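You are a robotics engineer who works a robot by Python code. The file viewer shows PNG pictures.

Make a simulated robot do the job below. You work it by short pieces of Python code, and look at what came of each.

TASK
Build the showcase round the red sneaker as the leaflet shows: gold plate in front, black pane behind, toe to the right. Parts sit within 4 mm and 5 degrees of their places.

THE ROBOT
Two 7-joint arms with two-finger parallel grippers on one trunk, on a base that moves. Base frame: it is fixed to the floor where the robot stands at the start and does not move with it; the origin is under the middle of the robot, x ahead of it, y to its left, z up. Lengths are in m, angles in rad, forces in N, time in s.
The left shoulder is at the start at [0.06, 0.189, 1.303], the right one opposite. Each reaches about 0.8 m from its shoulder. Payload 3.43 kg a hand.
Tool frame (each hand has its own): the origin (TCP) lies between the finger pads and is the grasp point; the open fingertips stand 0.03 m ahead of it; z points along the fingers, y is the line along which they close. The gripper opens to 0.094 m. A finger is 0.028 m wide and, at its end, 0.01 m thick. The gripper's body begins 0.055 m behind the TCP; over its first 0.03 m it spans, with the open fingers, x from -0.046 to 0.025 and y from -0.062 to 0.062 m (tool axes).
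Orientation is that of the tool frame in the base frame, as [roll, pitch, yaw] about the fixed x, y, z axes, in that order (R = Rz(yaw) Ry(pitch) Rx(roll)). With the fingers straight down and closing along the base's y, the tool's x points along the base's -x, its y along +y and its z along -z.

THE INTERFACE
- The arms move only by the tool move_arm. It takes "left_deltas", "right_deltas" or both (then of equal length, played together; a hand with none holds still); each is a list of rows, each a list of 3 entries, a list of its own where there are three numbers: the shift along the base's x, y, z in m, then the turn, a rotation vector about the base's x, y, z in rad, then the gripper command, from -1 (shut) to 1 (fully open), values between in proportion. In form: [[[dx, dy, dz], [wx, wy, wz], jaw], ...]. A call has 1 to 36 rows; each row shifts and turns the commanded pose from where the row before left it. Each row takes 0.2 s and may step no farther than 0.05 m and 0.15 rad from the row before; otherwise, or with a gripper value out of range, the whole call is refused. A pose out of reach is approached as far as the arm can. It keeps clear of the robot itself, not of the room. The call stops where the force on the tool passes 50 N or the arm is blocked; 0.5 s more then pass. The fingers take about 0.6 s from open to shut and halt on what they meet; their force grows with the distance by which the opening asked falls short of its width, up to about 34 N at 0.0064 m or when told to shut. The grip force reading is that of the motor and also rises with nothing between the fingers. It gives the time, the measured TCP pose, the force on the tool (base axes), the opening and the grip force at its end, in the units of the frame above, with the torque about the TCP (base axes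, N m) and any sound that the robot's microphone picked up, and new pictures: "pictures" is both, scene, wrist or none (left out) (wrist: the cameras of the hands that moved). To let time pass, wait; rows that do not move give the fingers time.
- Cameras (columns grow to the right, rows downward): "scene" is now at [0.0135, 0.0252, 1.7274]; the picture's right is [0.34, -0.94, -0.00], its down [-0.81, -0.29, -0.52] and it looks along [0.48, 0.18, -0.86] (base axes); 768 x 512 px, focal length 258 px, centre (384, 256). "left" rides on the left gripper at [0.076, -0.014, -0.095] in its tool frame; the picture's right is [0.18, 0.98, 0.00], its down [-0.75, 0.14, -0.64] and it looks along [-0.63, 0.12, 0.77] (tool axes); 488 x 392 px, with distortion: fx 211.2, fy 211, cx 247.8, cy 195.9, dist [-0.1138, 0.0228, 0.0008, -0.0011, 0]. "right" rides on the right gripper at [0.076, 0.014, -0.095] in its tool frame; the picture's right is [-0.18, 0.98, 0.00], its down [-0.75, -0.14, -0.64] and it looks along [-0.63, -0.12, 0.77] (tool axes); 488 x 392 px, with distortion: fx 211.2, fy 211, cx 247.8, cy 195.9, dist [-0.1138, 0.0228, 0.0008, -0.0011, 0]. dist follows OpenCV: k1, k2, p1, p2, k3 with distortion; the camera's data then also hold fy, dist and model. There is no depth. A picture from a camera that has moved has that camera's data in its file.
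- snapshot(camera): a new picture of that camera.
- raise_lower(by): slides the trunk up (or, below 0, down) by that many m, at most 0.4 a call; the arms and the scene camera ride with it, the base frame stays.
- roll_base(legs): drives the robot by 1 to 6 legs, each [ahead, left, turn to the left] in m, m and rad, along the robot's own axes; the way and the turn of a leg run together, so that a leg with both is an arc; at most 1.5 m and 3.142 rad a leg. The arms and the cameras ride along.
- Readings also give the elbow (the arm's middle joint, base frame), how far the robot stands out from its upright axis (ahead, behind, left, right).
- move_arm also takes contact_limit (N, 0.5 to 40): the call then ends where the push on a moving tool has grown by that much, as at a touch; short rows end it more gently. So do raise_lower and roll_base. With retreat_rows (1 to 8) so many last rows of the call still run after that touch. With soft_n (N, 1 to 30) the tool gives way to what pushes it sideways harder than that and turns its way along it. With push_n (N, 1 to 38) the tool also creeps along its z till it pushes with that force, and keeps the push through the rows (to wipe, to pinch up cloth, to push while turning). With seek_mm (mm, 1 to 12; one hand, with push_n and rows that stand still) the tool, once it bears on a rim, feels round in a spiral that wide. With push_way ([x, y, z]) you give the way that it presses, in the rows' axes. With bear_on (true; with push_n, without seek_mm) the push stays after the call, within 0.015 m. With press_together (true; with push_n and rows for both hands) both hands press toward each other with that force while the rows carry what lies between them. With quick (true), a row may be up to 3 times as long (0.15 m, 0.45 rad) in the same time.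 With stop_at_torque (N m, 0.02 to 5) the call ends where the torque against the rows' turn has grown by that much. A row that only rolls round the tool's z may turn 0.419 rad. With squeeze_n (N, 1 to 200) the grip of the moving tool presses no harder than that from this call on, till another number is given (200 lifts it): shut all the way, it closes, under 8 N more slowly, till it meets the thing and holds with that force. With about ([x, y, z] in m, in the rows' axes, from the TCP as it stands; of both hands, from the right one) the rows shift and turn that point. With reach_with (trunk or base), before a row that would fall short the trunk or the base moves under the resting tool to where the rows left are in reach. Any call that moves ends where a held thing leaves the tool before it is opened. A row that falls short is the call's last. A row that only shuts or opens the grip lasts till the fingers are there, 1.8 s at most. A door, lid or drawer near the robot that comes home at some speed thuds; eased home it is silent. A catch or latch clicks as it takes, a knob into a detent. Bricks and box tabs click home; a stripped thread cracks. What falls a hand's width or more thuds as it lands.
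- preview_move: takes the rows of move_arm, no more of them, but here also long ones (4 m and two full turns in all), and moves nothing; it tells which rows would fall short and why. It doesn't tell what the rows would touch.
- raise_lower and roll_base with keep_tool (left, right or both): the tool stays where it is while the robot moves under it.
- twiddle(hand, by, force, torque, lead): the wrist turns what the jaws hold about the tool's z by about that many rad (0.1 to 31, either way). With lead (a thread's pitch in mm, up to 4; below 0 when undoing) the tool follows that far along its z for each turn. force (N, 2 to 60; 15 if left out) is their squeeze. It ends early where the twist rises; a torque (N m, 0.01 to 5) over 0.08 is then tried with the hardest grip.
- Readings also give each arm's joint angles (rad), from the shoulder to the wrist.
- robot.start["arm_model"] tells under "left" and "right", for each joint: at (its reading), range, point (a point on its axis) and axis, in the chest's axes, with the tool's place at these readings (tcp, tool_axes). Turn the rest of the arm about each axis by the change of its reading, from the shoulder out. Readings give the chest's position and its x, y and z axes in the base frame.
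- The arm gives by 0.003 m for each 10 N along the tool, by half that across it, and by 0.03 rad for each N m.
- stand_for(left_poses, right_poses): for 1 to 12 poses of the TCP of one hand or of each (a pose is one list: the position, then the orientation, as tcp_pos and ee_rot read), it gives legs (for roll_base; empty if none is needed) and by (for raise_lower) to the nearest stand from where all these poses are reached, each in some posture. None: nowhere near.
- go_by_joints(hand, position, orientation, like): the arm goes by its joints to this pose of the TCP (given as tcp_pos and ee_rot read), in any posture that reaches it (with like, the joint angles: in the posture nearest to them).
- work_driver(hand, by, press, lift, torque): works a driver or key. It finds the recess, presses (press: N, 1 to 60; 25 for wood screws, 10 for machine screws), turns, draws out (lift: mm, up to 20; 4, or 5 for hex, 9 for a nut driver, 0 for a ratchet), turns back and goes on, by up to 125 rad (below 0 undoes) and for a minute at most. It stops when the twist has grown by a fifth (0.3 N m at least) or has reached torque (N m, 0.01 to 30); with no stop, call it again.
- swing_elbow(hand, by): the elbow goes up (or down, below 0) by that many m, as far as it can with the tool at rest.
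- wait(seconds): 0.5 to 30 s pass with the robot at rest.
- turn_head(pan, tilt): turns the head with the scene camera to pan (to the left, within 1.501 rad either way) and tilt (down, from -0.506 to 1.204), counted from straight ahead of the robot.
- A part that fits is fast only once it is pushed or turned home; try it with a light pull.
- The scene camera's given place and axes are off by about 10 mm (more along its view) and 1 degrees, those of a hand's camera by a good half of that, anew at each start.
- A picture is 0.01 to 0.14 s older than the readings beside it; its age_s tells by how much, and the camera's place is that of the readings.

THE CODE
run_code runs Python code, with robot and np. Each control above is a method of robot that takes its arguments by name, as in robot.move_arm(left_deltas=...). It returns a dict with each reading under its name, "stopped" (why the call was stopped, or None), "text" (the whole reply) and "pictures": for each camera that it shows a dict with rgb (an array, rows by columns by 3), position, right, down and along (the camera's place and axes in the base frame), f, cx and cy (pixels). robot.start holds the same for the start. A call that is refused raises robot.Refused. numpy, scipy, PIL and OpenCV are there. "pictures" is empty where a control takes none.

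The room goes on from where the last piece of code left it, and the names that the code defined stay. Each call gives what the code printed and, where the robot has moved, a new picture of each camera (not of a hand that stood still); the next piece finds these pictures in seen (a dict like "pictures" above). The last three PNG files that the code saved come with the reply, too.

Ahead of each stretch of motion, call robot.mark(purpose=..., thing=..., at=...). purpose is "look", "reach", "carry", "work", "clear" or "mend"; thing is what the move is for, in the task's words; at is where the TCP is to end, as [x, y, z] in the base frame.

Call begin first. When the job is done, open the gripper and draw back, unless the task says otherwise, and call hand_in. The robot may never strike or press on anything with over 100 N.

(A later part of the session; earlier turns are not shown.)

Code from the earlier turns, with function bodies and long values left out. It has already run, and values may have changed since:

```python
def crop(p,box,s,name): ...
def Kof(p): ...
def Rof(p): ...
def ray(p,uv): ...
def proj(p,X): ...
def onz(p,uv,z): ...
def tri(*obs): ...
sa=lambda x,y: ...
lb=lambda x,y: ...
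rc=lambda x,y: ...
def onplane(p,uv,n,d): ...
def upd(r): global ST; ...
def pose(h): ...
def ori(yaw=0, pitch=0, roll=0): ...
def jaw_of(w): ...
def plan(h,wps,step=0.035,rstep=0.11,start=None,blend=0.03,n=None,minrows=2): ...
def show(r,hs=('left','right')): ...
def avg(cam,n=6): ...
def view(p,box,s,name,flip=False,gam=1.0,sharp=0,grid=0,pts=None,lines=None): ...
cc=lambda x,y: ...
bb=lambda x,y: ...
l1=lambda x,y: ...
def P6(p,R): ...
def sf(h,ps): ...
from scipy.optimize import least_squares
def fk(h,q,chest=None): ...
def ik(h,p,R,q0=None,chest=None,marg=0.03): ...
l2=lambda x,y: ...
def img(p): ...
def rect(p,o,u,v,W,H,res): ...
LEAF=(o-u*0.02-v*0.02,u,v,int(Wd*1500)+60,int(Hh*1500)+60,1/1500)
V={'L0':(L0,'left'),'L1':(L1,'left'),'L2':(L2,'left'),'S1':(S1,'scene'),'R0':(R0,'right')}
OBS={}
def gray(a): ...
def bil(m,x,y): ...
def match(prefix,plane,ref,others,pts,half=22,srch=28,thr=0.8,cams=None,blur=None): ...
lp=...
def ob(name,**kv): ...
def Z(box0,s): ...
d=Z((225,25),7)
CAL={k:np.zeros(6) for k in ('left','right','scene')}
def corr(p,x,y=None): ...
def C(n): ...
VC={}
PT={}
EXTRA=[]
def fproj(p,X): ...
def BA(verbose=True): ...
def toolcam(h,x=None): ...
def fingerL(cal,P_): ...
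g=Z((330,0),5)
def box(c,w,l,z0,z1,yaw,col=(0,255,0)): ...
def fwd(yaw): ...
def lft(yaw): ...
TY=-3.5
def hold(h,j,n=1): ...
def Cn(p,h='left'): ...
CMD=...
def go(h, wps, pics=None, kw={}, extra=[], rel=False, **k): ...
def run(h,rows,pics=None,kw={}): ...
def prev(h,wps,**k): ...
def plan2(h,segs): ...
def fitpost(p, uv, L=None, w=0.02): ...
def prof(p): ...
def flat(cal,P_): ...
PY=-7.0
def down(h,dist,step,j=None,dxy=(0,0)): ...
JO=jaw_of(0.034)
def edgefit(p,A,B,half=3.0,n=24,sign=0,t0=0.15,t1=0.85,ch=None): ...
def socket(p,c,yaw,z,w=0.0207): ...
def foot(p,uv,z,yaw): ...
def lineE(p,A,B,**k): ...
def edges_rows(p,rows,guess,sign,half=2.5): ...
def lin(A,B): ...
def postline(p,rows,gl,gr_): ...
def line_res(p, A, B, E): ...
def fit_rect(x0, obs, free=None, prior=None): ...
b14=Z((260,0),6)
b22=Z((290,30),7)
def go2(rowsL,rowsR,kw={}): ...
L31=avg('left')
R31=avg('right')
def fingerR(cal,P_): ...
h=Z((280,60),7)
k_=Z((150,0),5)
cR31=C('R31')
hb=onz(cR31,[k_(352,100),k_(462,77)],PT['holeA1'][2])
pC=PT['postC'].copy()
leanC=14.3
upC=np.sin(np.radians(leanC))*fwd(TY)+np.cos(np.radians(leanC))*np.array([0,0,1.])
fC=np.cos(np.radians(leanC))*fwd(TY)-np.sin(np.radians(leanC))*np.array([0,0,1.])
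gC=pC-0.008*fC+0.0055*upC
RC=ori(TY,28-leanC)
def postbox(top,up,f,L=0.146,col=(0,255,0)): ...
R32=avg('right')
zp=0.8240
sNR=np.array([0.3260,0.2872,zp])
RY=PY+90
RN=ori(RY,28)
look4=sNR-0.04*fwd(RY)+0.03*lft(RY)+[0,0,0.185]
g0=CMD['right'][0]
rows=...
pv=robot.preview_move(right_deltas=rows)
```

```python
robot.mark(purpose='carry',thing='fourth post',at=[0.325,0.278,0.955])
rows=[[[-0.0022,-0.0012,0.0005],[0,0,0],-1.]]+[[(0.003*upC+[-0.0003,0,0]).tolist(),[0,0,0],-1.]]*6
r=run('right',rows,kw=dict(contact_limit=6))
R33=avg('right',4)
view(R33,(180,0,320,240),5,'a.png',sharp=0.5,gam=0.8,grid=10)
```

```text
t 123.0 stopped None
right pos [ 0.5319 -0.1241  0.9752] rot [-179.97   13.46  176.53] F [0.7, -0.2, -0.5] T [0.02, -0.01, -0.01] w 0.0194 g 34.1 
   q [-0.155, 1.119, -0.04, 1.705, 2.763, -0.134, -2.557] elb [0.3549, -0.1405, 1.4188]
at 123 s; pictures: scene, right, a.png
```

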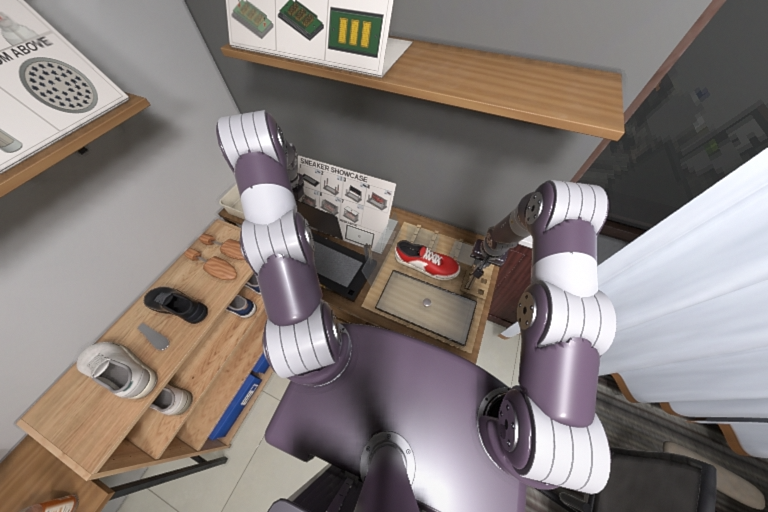

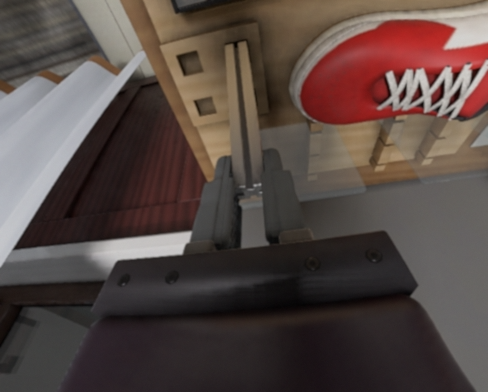

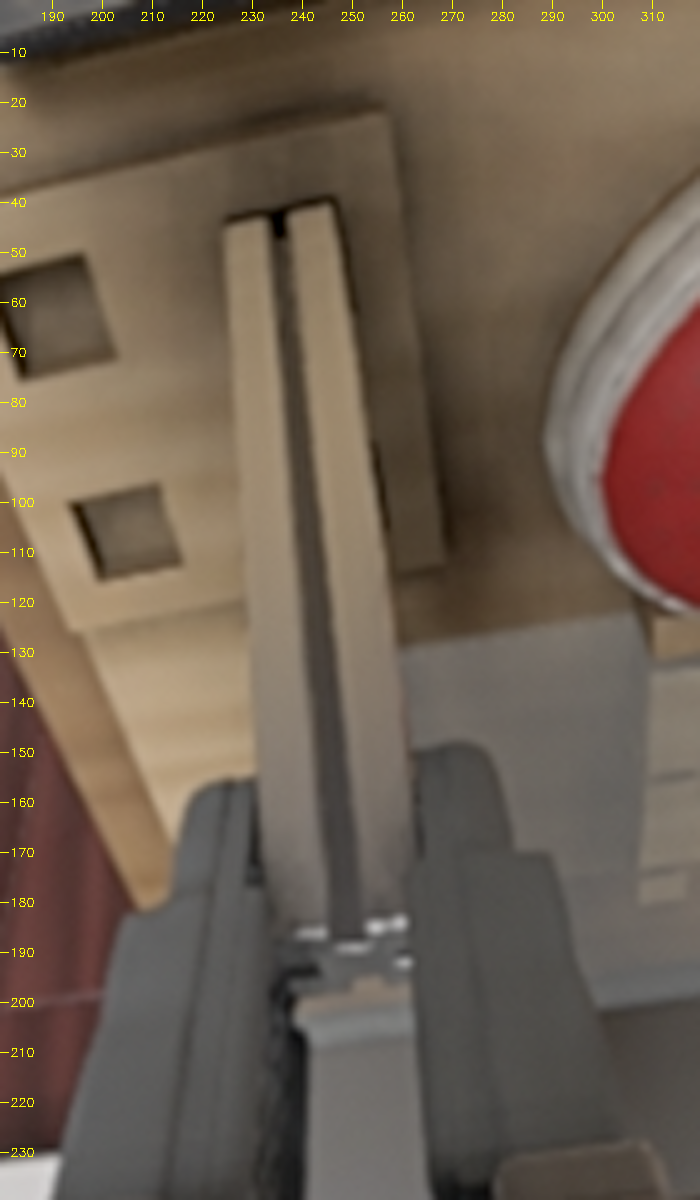

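```python
g0=CMD['right'][0]
WP=[(g0+[-0.015,0,0.055],ori(TY,20)),([0.42,-0.08,1.05],ori(20,28)),([0.32,0.10,1.045],ori(62,28)),(look4,RN)]
prev('right',WP+[(sNR-0.008*fwd(RY)+[0,0,0.16],None),(sNR-0.008*fwd(RY)+[0,0,0.125],None)],step=0.03,rstep=0.1)
r=go('right',WP,step=0.03,rstep=0.1)
R34=avg('right');S34=avg('scene');V['R34']=(R34,'right')
view(Cn(R34,'right'),(150,0,350,220),6,'a.png',sharp=0.5,gam=0.6,grid=10,lines=box(sNR,0.0207,0.0207,zp,zp,PY))
```

```text
every row is in reach
t 128.2 stopped None
right pos [0.2892 0.2543 1.0096] rot [-179.74   27.9   -96.77] F [0.3, 0.2, -1.5] T [-0.02, -0.01, 0.0] w 0.0194 g 34.1 
   q [-1.012, 0.653, 0.764, 1.279, 1.599, 0.197, -1.997] elb [0.1964, 0.028, 1.4222]
at 128 s; pictures: scene, right, a.png
```

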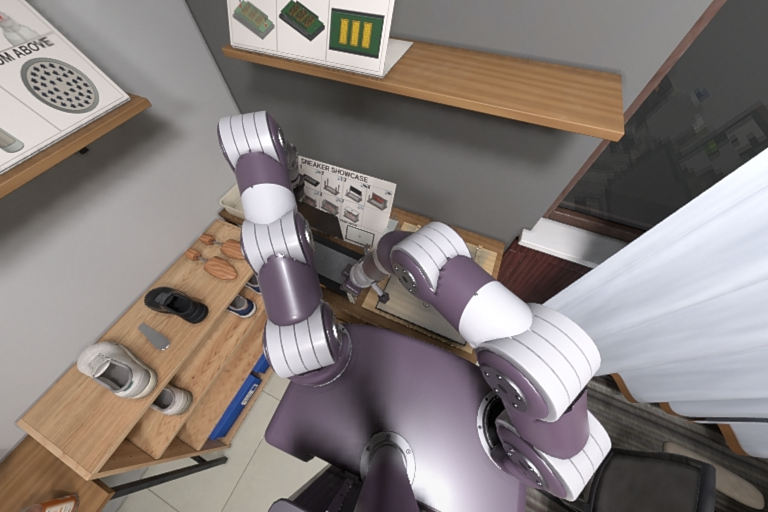

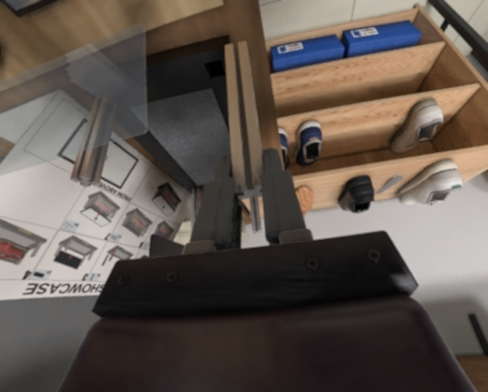

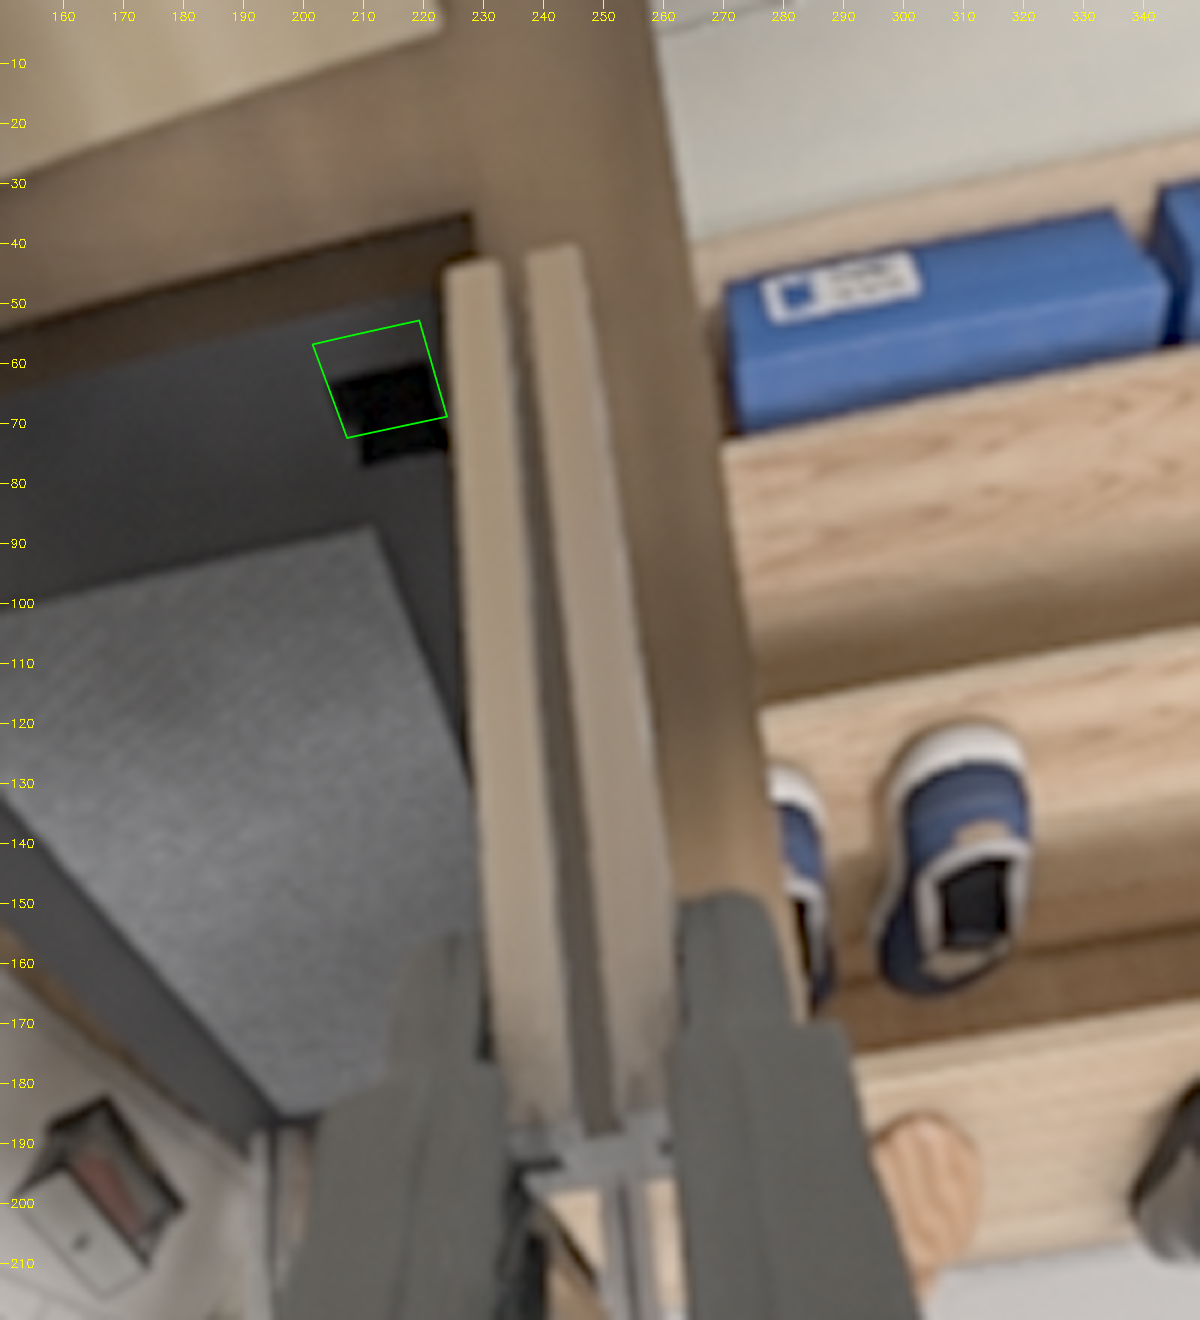

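```python
c31=C('L31');cR34=Cn(R34,'right')
m=Z((150,0),4);n_=Z((150,0),6)
print('L31: sockNR',onz(c31,m(97,946),zp),'matNR',onz(c31,m(120,916),zp+.001),'matNL',onz(c31,m(151,405),zp+.001),'plNL',onz(c31,m(77,270),zp))
print('L0 : sockNR',onz(C('L0'),OBS['sockNR']['L0'],zp),'matNR',onz(C('L0'),OBS['matNR']['L0'],zp+.001),'matNL',onz(C('L0'),d(1211,649),zp+.001),'plNL',onz(C('L0'),d(1399,595),zp))
print('R34: sockNR',onz(cR34,(214.8,68.7),zp),'matNR',onz(cR34,n_(374,526),zp+.001),'trayNL',onz(cR34,n_(443,30),0.807),PT['trayNL'])
print('tops L31: NL',onz(c31,(156,79),0.9505),'FL',onz(c31,(282,101),0.9505))
L34=avg('left',4)
view(cR34,(0,0,260,300),4,'a.png',sharp=0.7,gam=0.6,grid=10,pts=[PT[n] for n in PT if n.startswith(('lf','mat','sock','pl','fp','tray','lid'))])
view(Cn(L34),(100,40,320,270),5,'b.png',sharp=0.7,gam=0.6,grid=10,pts=[PT[n] for n in PT if n.startswith(('mat','sock','pl'))])
```

```text
L31: sockNR [0.3259 0.2894 0.824 ] matNR [0.3408 0.3109 0.825 ] matNL [0.3719 0.5689 0.825 ] plNL [0.3435 0.6202 0.824 ]
L0 : sockNR [0.3266 0.2887 0.824 ] matNR [0.3412 0.3105 0.825 ] matNL [0.3727 0.5713 0.825 ] plNL [0.3442 0.6207 0.824 ]
R34: sockNR [0.3271 0.2947 0.824 ] matNR [0.3409 0.3172 0.825 ] trayNL [0.2947 0.2413 0.807 ] [0.295  0.2353 0.8053]
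tops L31: NL [0.3643 0.5949 0.9505] FL [0.5055 0.5786 0.9505]
at 128 s; pictures: a.png, b.png
```

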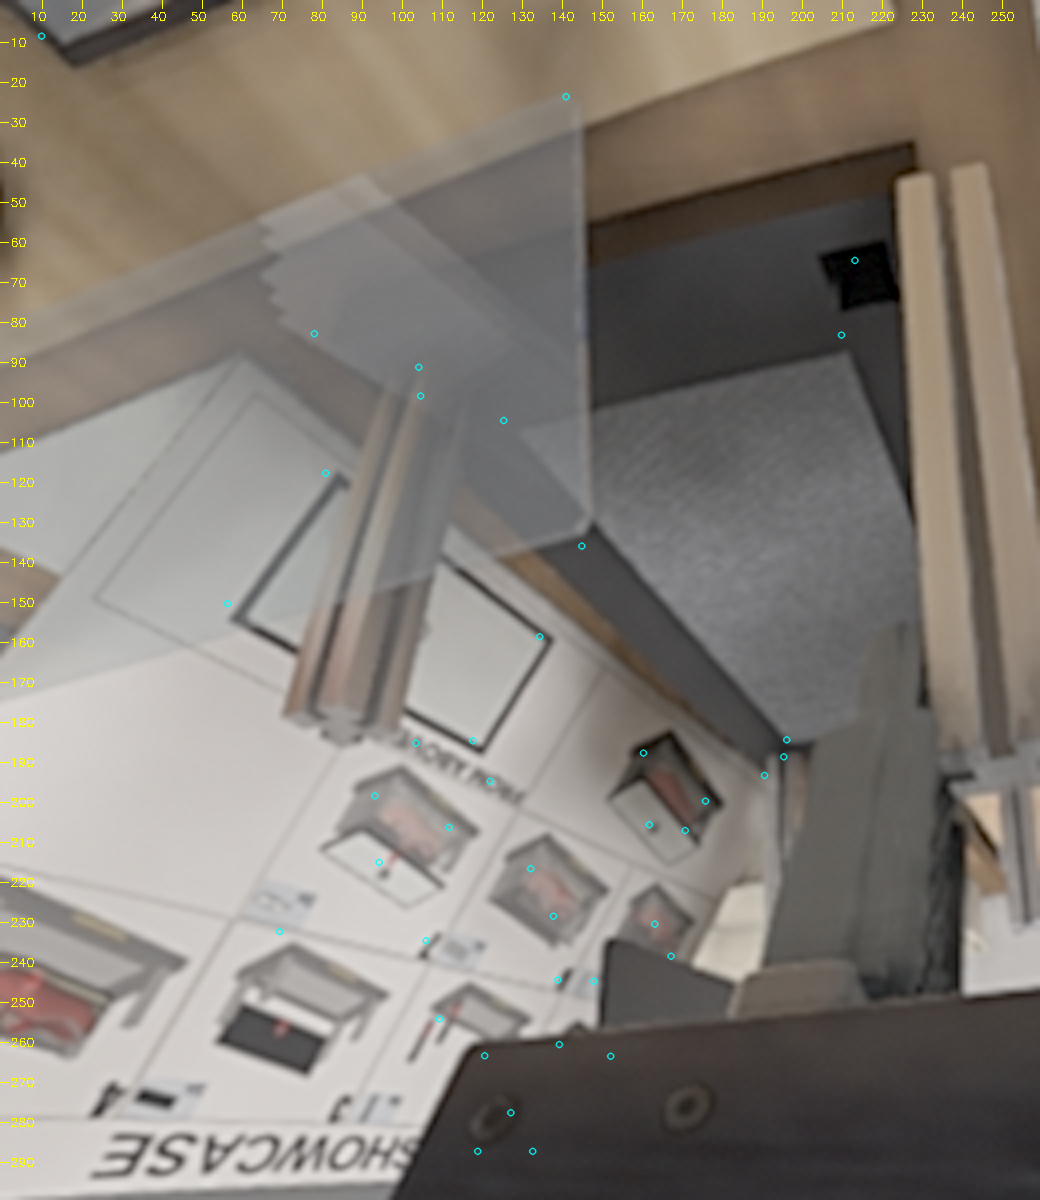

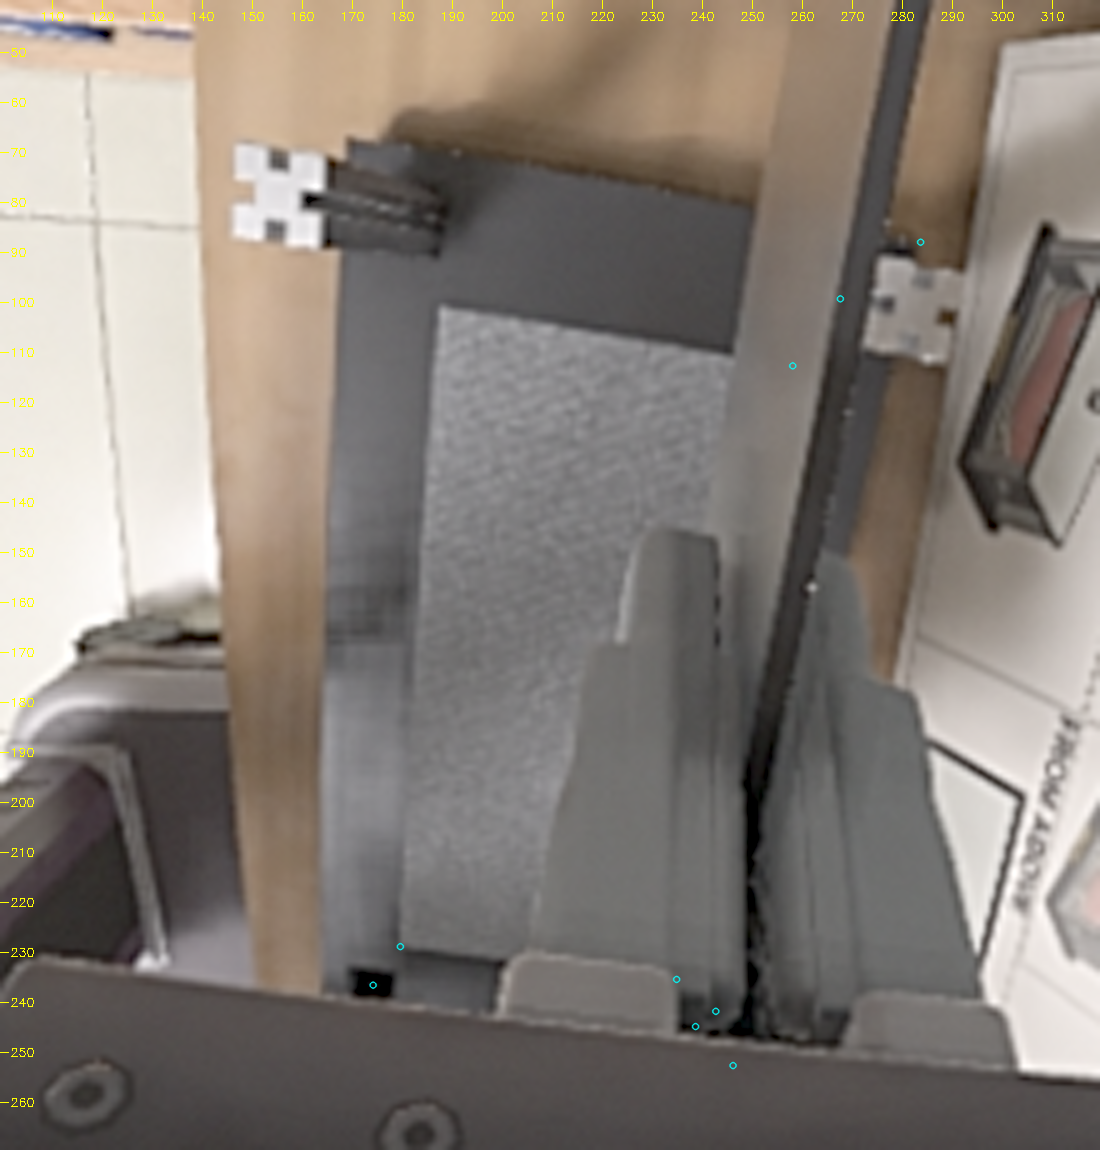

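```python
q4=Z((0,0),4)
match('lf',LEAF,'L2',['R34'],lp,thr=0.85)
ob('matNR',R34=n_(374,526),L31=m(120,916));ob('sockNR',R34=(214.8,68.7),L31=m(97,946));ob('trayNL',R34=n_(443,30))
ob('matNL',L31=m(151,405),L0=d(1211,649));ob('fpTN',R34=q4(591,533));ob('fpBN',R34=q4(580,107))
BA(verbose=False);print(fingerR(CAL,None))
print({v:(np.round(VC[v][:3]*1e3,1).tolist(),np.round(np.degrees(VC[v][3:]),2).tolist()) for v in VC if v[0]=='R'})
for n in ('matNR','sockNR','trayNL','fpTN','fpBN','sockFL'): print(n,PT[n],{v:np.round(proj(C(v),PT[n])-uv,1).tolist() for v,uv in OBS[n].items()})
view(R34,(195,30,260,90),16,'a.png',sharp=0.3,gam=0.45,grid=5)
```

```text
R34 17
left mm [ 0.7 -0.9  0.1] deg [-0.62  0.29  0.35] sd [0.2 0.6 0.5] [0.07 0.05 0.04]
right mm [-2.1  0.2 -4.2] deg [ 0.32  0.07 -0.14] sd [0.2 0.8 0.6] [0.11 0.07 0.06]
scene mm [ 0.2 -6.  -5. ] deg [-0.39 -0.79  0.11] sd [2.7 3.5 1.2] [0.19 0.15 0.08]
lf5 [0.626  0.6382 0.9274] sd [0.7 0.6 0.8] {'L2': [0.1, -0.1], 'L1': [-0.1, 0.0], 'L7': [0.0, -0.2], 'L24': [-0.0, -0.1], 'L31': [-0.2, -0.2], 'R34': [-2.4, 4.6]}
fpTF [0.6755 0.2367 0.9274] sd [1.  0.6 1.1] {'S1': [0.6, 0.1], 'L0': [-0.1, -0.1], 'L2': [0.1, 1.3], 'L3': [0.2, -1.0]}
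rms 0.8761338069876643
[-0.4609 -0.2692 -1.0049 -0.1508 -0.7831  3.8916]
{'R0': ([0.2, 0.5, 0.3], [0.1, -0.05, 0.07]), 'R31': ([0.3, -0.0, -0.2], [-0.02, 0.03, -0.04]), 'R34': ([-0.0, -1.4, -0.2], [-0.04, -0.01, -0.03])}
matNR [0.3404 0.3117 0.8267] {'S1': [0.2, -0.8], 'L0': [0.5, -0.1], 'R34': [-0.1, -0.3], 'L31': [-0.1, 0.0]}
sockNR [0.3263 0.2898 0.8254] {'S1': [0.2, -0.2], 'L0': [0.3, 0.1], 'R34': [0.2, -0.3], 'L31': [0.3, 0.1]}
trayNL [0.2942 0.2361 0.8107] {'S1': [-0.4, -0.4], 'L0': [0.1, -0.2], 'R34': [-0.1, -0.1]}
fpTN [0.3789 0.2584 0.93  ] {'S1': [0.4, 0.4], 'L0': [-0.0, 0.2], 'R34': [0.1, 0.0]}
fpBN [0.3756 0.224  0.8176] {'L0': [0.3, -0.2], 'S1': [0.1, 0.2], 'R34': [-0.2, 0.0]}
sockFL [0.5063 0.5787 0.8253] {'S1': [0.2, 0.0], 'L0': [-0.4, -0.2], 'L2': [0.1, -0.1], 'L7': [0.1, 0.1]}
at 128 s; pictures: a.png
```

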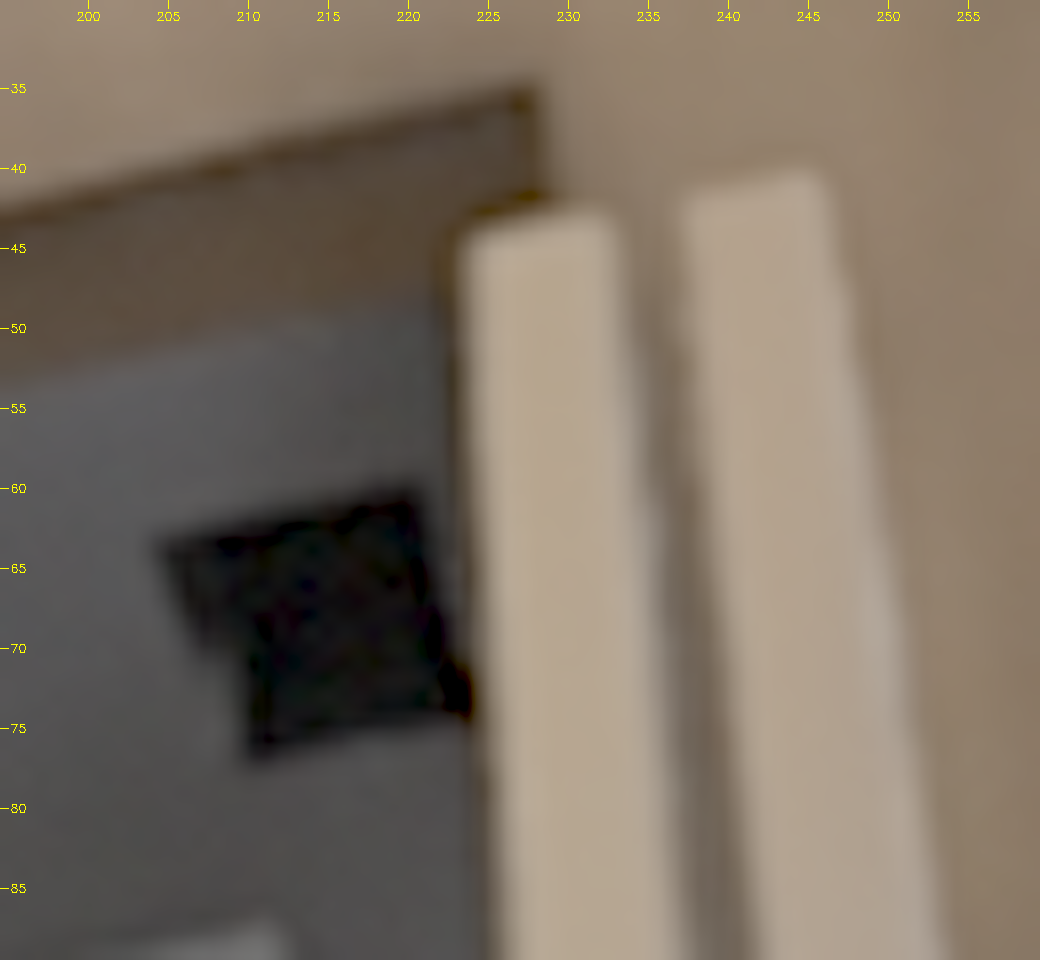

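```python
import inspect
OBS['lf5'].pop('R34')
VSD=np.array([1.2e-3]*3+[2e-3]*3)
def BA(verbose=True):
    names=[n for n in OBS if len(OBS[n])>=2];vs=list(V);cams=list(CAL)
    X0=np.array([PT[n] if n in PT else tri(*[(C(v),uv) for v,uv in OBS[n].items()])[0] for n in names])
    per={v:([i for i,n in enumerate(names) if v in OBS[n]]) for v in vs}
    uvs={v:np.array([OBS[names[i]][v] for i in per[v]]) for v in vs};nv=len(vs)
    def f(x):
        cal={k:x[6*i:6*i+6] for i,k in enumerate(cams)};vc=x[18:18+6*nv].reshape(-1,6);X=x[18+6*nv:].reshape(-1,3);out=[]
        for j,v in enumerate(vs):
            if per[v]: out.append(((fproj(corr(V[v][0],cal[V[v][1]],vc[j]),X[per[v]])-uvs[v])/0.35).ravel())
        for k in cams:
            s=(0.008,0.012) if k=='scene' else (0.004,0.007)
            out.append(np.r_[cal[k][:3]/s[0],cal[k][3:]/s[1]])
        out.append((vc/np.array([VSD*(1.0 if V[v][1]=='right' else 0.5) for v in vs])).ravel())
        for e in EXTRA: out.append(np.ravel(e(cal,dict(zip(names,X)))))
        return np.concatenate(out)
    x0=np.r_[np.concatenate([CAL[k] for k in cams]),np.concatenate([VC.get(v,np.zeros(6)) for v in vs]),X0.ravel()]
    s=least_squares(f,x0,loss='soft_l1',f_scale=2.0,x_scale=0.001,max_nfev=25);x=s.x
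    for i,k in enumerate(cams):
        CAL[k]=x[6*i:6*i+6];print(k,'mm',np.round(CAL[k][:3]*1e3,1),'deg',np.round(np.degrees(CAL[k][3:]),2))
    for j,v in enumerate(vs): VC[v]=x[18+6*j:24+6*j]
    for i,n in enumerate(names):
        PT[n]=x[18+6*nv+3*i:21+6*nv+3*i]
        e={v:np.round(fproj(C(v),PT[n])[0]-uv,1).tolist() for v,uv in OBS[n].items()}
        if max(np.abs(np.array(list(e.values()))).ravel())>1.5: print(n,PT[n],e)
    print('rms',np.sqrt(np.mean(s.fun**2)))
BA();print(fingerR(CAL,None),fingerL(CAL,None),PT['sockFL'],PT['sockNR'])
print({v:(np.round(VC[v][:3]*1e3,1).tolist(),np.round(np.degrees(VC[v][3:]),2).tolist()) for v in VC if v[0]=='R'})
tc=toolcam('left');tcR=toolcam('right');zp=float(PT['sockFL'][2])
cR34=Cn(R34,'right');u16=Z((195,30),16)
sE=onz(cR34,[u16(150,538),u16(420,478),u16(248,773)],zp);print(sE)
sNR_r=(sE[0]+sE[1])/2+0.0103*fwd(RY)
p0,r0=pose('right');ft,wd,yw=foot(cR34,[u16(464,230),u16(822,168)],p0[2]-0.1515,RY);relB=ft-p0;print(sNR_r,ft,wd,yw,relB)
t=sNR_r+[0,0,0.006]-relB
r=go('right',[(t+[-0.003,-0.004,0.008],RN),(t,None)],rel=True,step=0.018,blend=0.006)
print(t)
R35=avg('right')
view(Cn(R35,'right'),(205,20,265,80),15,'a.png',sharp=0.3,gam=0.5,grid=5,lines=box(sNR_r,0.0207,0.0207,zp,zp,PY))
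```

```text
left mm [ 0.6 -0.6  0.7] deg [-0.57  0.28  0.31]
right mm [-1.8  1.4 -2.3] deg [ 0.41  0.1  -0.19]
scene mm [ 1.6 -6.3 -4.1] deg [-0.4  -0.85  0.07]
rms 0.6299672319122357
[-0.5285 -0.4053 -1.0655 -0.1213 -0.1541  1.4168] [-0.2943  0.1312  1.1402  1.4445 -1.6963  1.6496] [0.5066 0.5785 0.8248] [0.3266 0.2892 0.8247]
{'R0': ([0.7, 1.6, 0.2], [0.08, -0.05, 0.12]), 'R31': ([-0.4, 0.1, -0.6], [-0.01, 0.1, -0.08]), 'R34': ([-0.2, -4.4, -0.6], [-0.04, -0.02, 0.01])}
[[0.336  0.2832 0.8248]
 [0.3161 0.2856 0.8248]
 [0.3377 0.3037 0.8248]]
[0.3273 0.2946 0.8248] [0.2912 0.2636 0.8581] 0.020867654142021505 -80.9364332056192 [ 0.002   0.0093 -0.1515]
t 129.8 stopped None
right pos [0.3263 0.2854 0.9832] rot [179.79  28.07 -96.83] F [-0.3, -0.7, -1.2] T [0.02, -0.02, -0.01] w 0.0194 g 33.4 
   q [-0.977, 0.979, 0.422, 1.248, 1.365, 0.223, -1.784] elb [0.2269, 0.0529, 1.3856]
[0.3253 0.2853 0.9823]
at 130 s; pictures: scene, right, a.png
```

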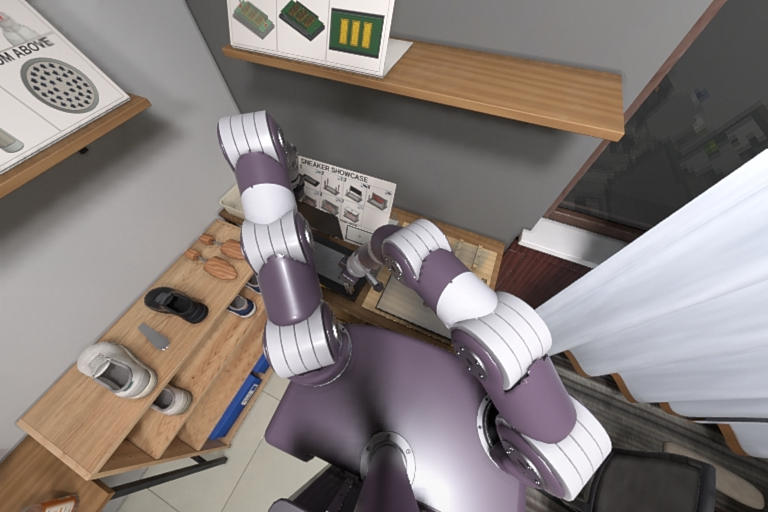

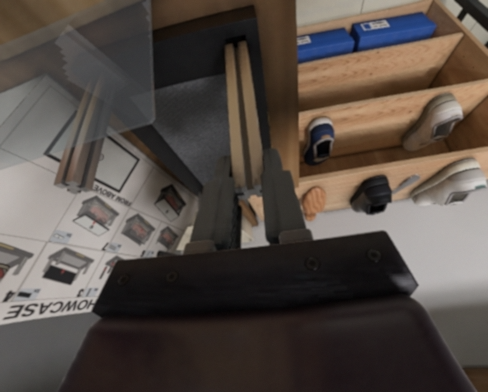

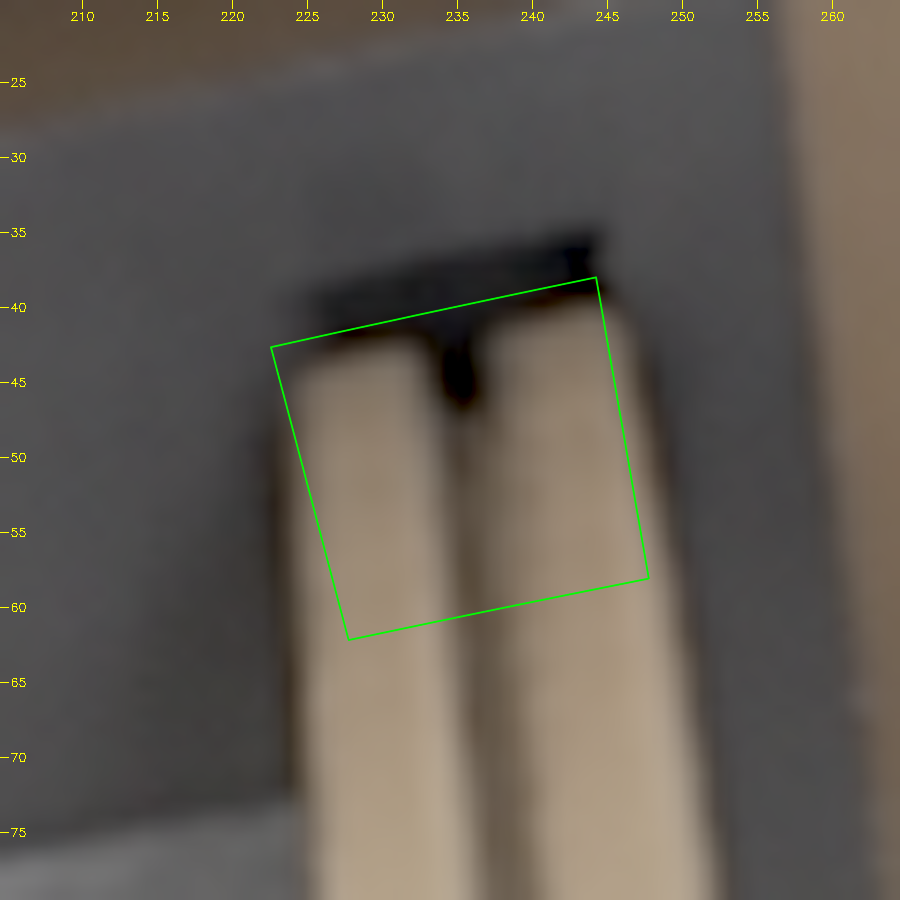

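```python
print({v:V[v][0].get('age_s') for v in V},R35['age_s'])
for i in range(4):
    s=robot.snapshot(camera='right')['pictures']['right'];print(s['age_s'],np.round(gray(img(s))[33:44,236:241].mean(1)))
u15=Z((205,20),15);c35=Cn(R35,'right');p0,r0=pose('right')
E=edgefit(c35,u15(310,292),u15(600,225),half=2,sign=-1);sf=np.median((onz(c35,E,zp)-sNR_r)@fwd(RY))
sR=(onz(c35,u15(605,228),zp)-sNR_r)@lft(RY)
e_=onz(c35,[u15(284,370),u15(622,295)],p0[2]-0.1515)-sNR_r
print('socket front',sf,'socket +l side',sR,'post front',(e_@fwd(RY)),'post sides',e_@lft(RY))
```

```text
{'L0': 0.041, 'L1': 0.02, 'L2': 0.041, 'S1': 0.03, 'R0': 0.04, 'L3': 0.037, 'L4': 0.031, 'L7': 0.04, 'L18': 0.022, 'L24': 0.025, 'L27': 0.022, 'L14': 0.036, 'L22': 0.018, 'R31': 0.038, 'L31': 0.018, 'R34': 0.036} 0.026
0.026 [20. 19. 15.  8.  4.  4.  3.  3. 10. 18. 22.]
0.026 [22. 22. 18. 10.  5.  5.  3.  4. 10. 20. 25.]
0.026 [20. 19. 15.  8.  4.  3.  3.  3.  9. 18. 22.]
0.026 [24. 22. 19. 10.  5.  4.  4.  4. 10. 21. 25.]
socket front -0.013759491238072682 socket +l side 0.011431455878931915 post front [-0.0125 -0.0127] post sides [-0.0091  0.0118]
at 130 s; pictures: none, as the robot has not moved
```

```python
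dv=-0.0009*fwd(RY)-0.0003*lft(RY)
rows=[[[dv[0],dv[1],-0.002],[0,0,0],-1.]]+down('right',0.009,0.0018)+down('right',0.021,0.003)
r=run('right',rows,kw=dict(contact_limit=6))
R36=avg('right',4)
view(Cn(R36,'right'),(205,20,275,90),13,'a.png',sharp=0.3,gam=0.5,grid=5)
```

```text
t 131.6 stopped stopped in row 7 (right hand): the force on the tool changed by as much as was asked; the commanded pose now lies on the row's line, as far along as the tool got
right pos [0.3258 0.2845 0.9769] rot [179.85  28.07 -96.83] F [1.1, 0.3, -0.8] T [0.02, -0.04, 0.01] w 0.0194 g 34.3 
   q [-0.976, 0.984, 0.442, 1.225, 1.375, 0.223, -1.798] elb [0.2228, 0.0531, 1.384]
at 132 s; pictures: scene, right, a.png
```

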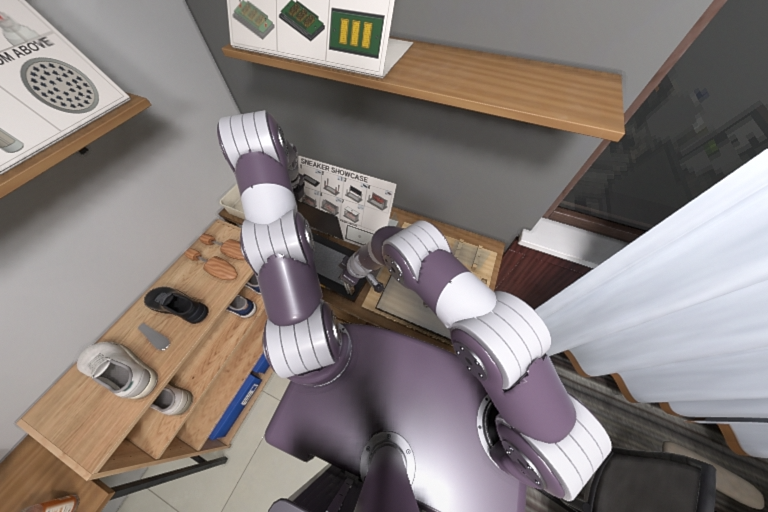

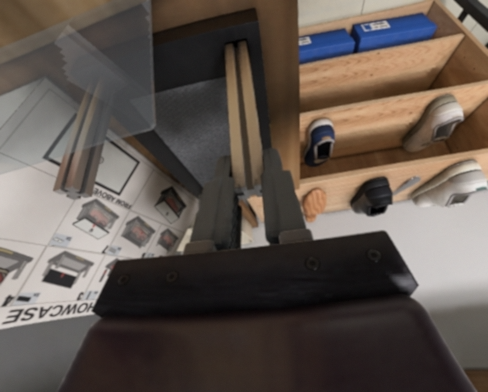

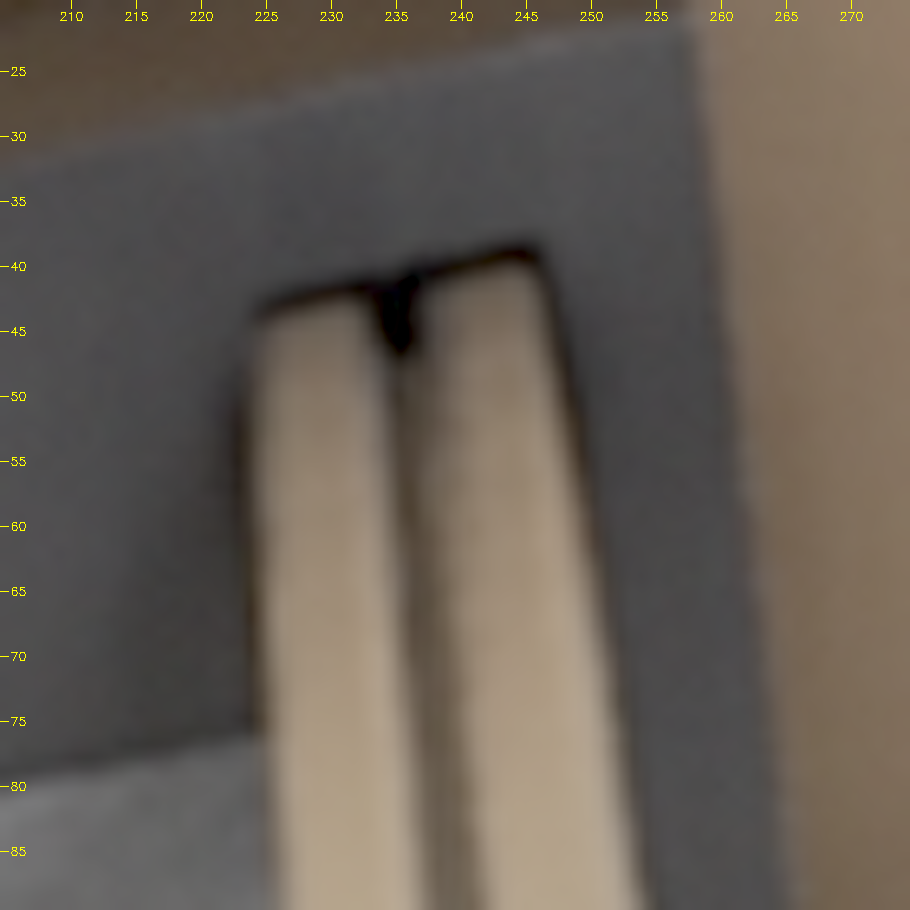

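```python
robot.mark(purpose='work',thing='fourth post',at=[0.326,0.284,0.956])
r=run('right',hold('right',-1,4),kw=dict(push_n=14,seek_mm=3,push_way=[0,0,-1]))
R37=avg('right',4)
view(Cn(R37,'right'),(200,20,290,210),6,'a.png',sharp=0.3,gam=0.5,grid=5)
```

```text
t 139.5 stopped stopped in row 4 (right hand): it sank and bears again, or is held from two sides; the commanded pose is now the measured one
right pos [0.3238 0.2828 0.9563] rot [-179.56   28.13  -96.89] F [0.0, -0.1, 0.9] T [0.07, 0.01, 0.0] w 0.0194 g 33.6 
   q [-0.983, 0.986, 0.557, 1.121, 1.443, 0.208, -1.859] elb [0.221, 0.0555, 1.3629]
left_mean force [-0.12, -0.05, -1.26]
right_mean force [0.01, -0.39, 6.78]
at 140 s; pictures: scene, right, a.png
```

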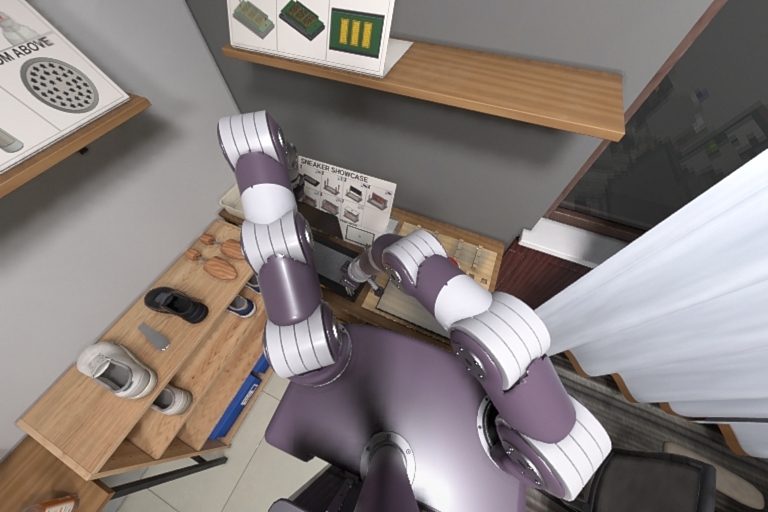

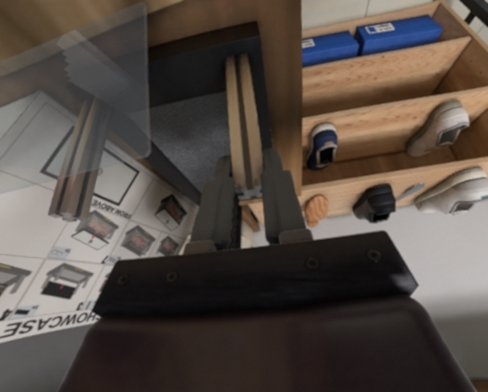

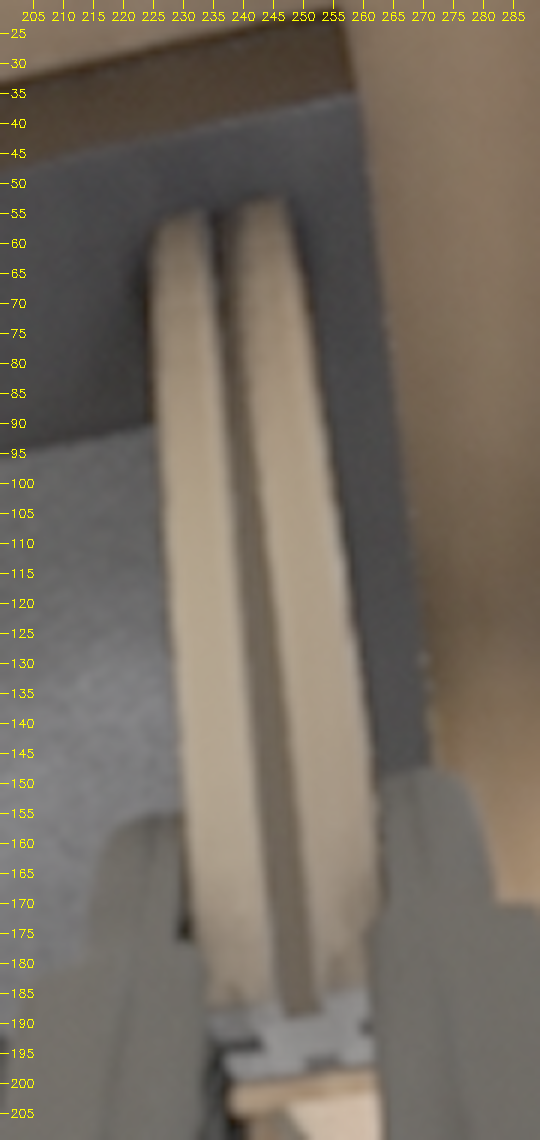

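```python
NR_seat=pose('right')
robot.mark(purpose='clear',thing='fourth post',at=[0.32,0.255,1.01])
r=run('right',hold('right',JO,1))
tFL=np.array([0.5058,0.5786,0.9505]);tFR=tFL-0.3115*lft(PY);print(tFR)
Rk=ori(PY-90,-14.95);offK=0.035
hovK=(tFL+tFR)/2+offK*lft(PY)+[0,0,0.1057+0.012]
RV=ori(RY,35);camT=tcR['position']
viewR=tFR-0.19*fwd(RY)+0.02*lft(RY)+[0,0,0.125]-RV.apply(camT);print(hovK,viewR)
g0=CMD['right'][0]
robot.mark(purpose='carry',thing='black pane',at=hovK.tolist())
rowsR=plan('right',[(g0-0.05*RN.apply([0,0,1]),RN,None),([0.36,0.22,1.035],None,1.0),(viewR,RV,None)],start=CMD['right'],step=0.025)
rowsL=hold('left',-1,2)+plan('left',[(hovK+[-0.004,0.012,0.012],Rk),(hovK,None)],start=pose('left'),step=0.016,blend=0.008)
go2(rowsL,rowsR,dict(preview=True))
r=go2(rowsL+hold('left',-1,2),rowsR)
L38=avg('left');R38=avg('right')
POSTS=box(tFL,0.02,0.02,0.93,0.9505,PY)+box(tFR,0.02,0.02,0.93,0.9505,PY)
view(Cn(L38),(220,0,320,90),12,'a.png',sharp=0.3,gam=0.7,grid=5,lines=POSTS)
view(Cn(R38,'right'),(170,60,290,260),6,'b.png',sharp=0.5,gam=0.7,grid=10,lines=POSTS)
```

```text
t 140.2 stopped None
right pos [0.3236 0.2826 0.9565] rot [-179.68   28.07  -96.89] F [0.0, 0.1, -0.2] T [0.0, -0.02, -0.03] w 0.0345 g 0.1 
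   q [-0.983, 0.99, 0.548, 1.124, 1.436, 0.209, -1.852] elb [0.2199, 0.0566, 1.3616]
left_mean force [0.03, -0.25, -1.46]
right_mean force [-0.21, 0.16, -0.26]
[0.4678 0.2694 0.9505]
[0.4911 0.4588 1.0682] [0.4522 0.2003 1.0421]
10 every row is in reach
t 142.9 stopped None
left pos [0.4914 0.4583 1.0669] rot [-179.97  -14.78   82.96] F [0.7, -0.5, -1.1] T [0.05, -0.03, -0.03] w 0.0068 g 33.9 
   q [0.471, 1.009, -0.105, 1.576, -0.421, 0.552, -1.815] elb [0.3122, 0.3166, 1.4583]
right pos [0.4516 0.1999 1.0419] rot [-179.91   34.84  -97.12] F [0.1, 0.2, 0.4] T [-0.02, 0.01, -0.01] w 0.0943 g 0.0 
   q [-0.627, 0.813, 0.543, 1.178, 1.241, 0.457, -1.927] elb [0.2824, -0.0286, 1.4167]
at 143 s; pictures: scene, right, left, a.png, b.png
```

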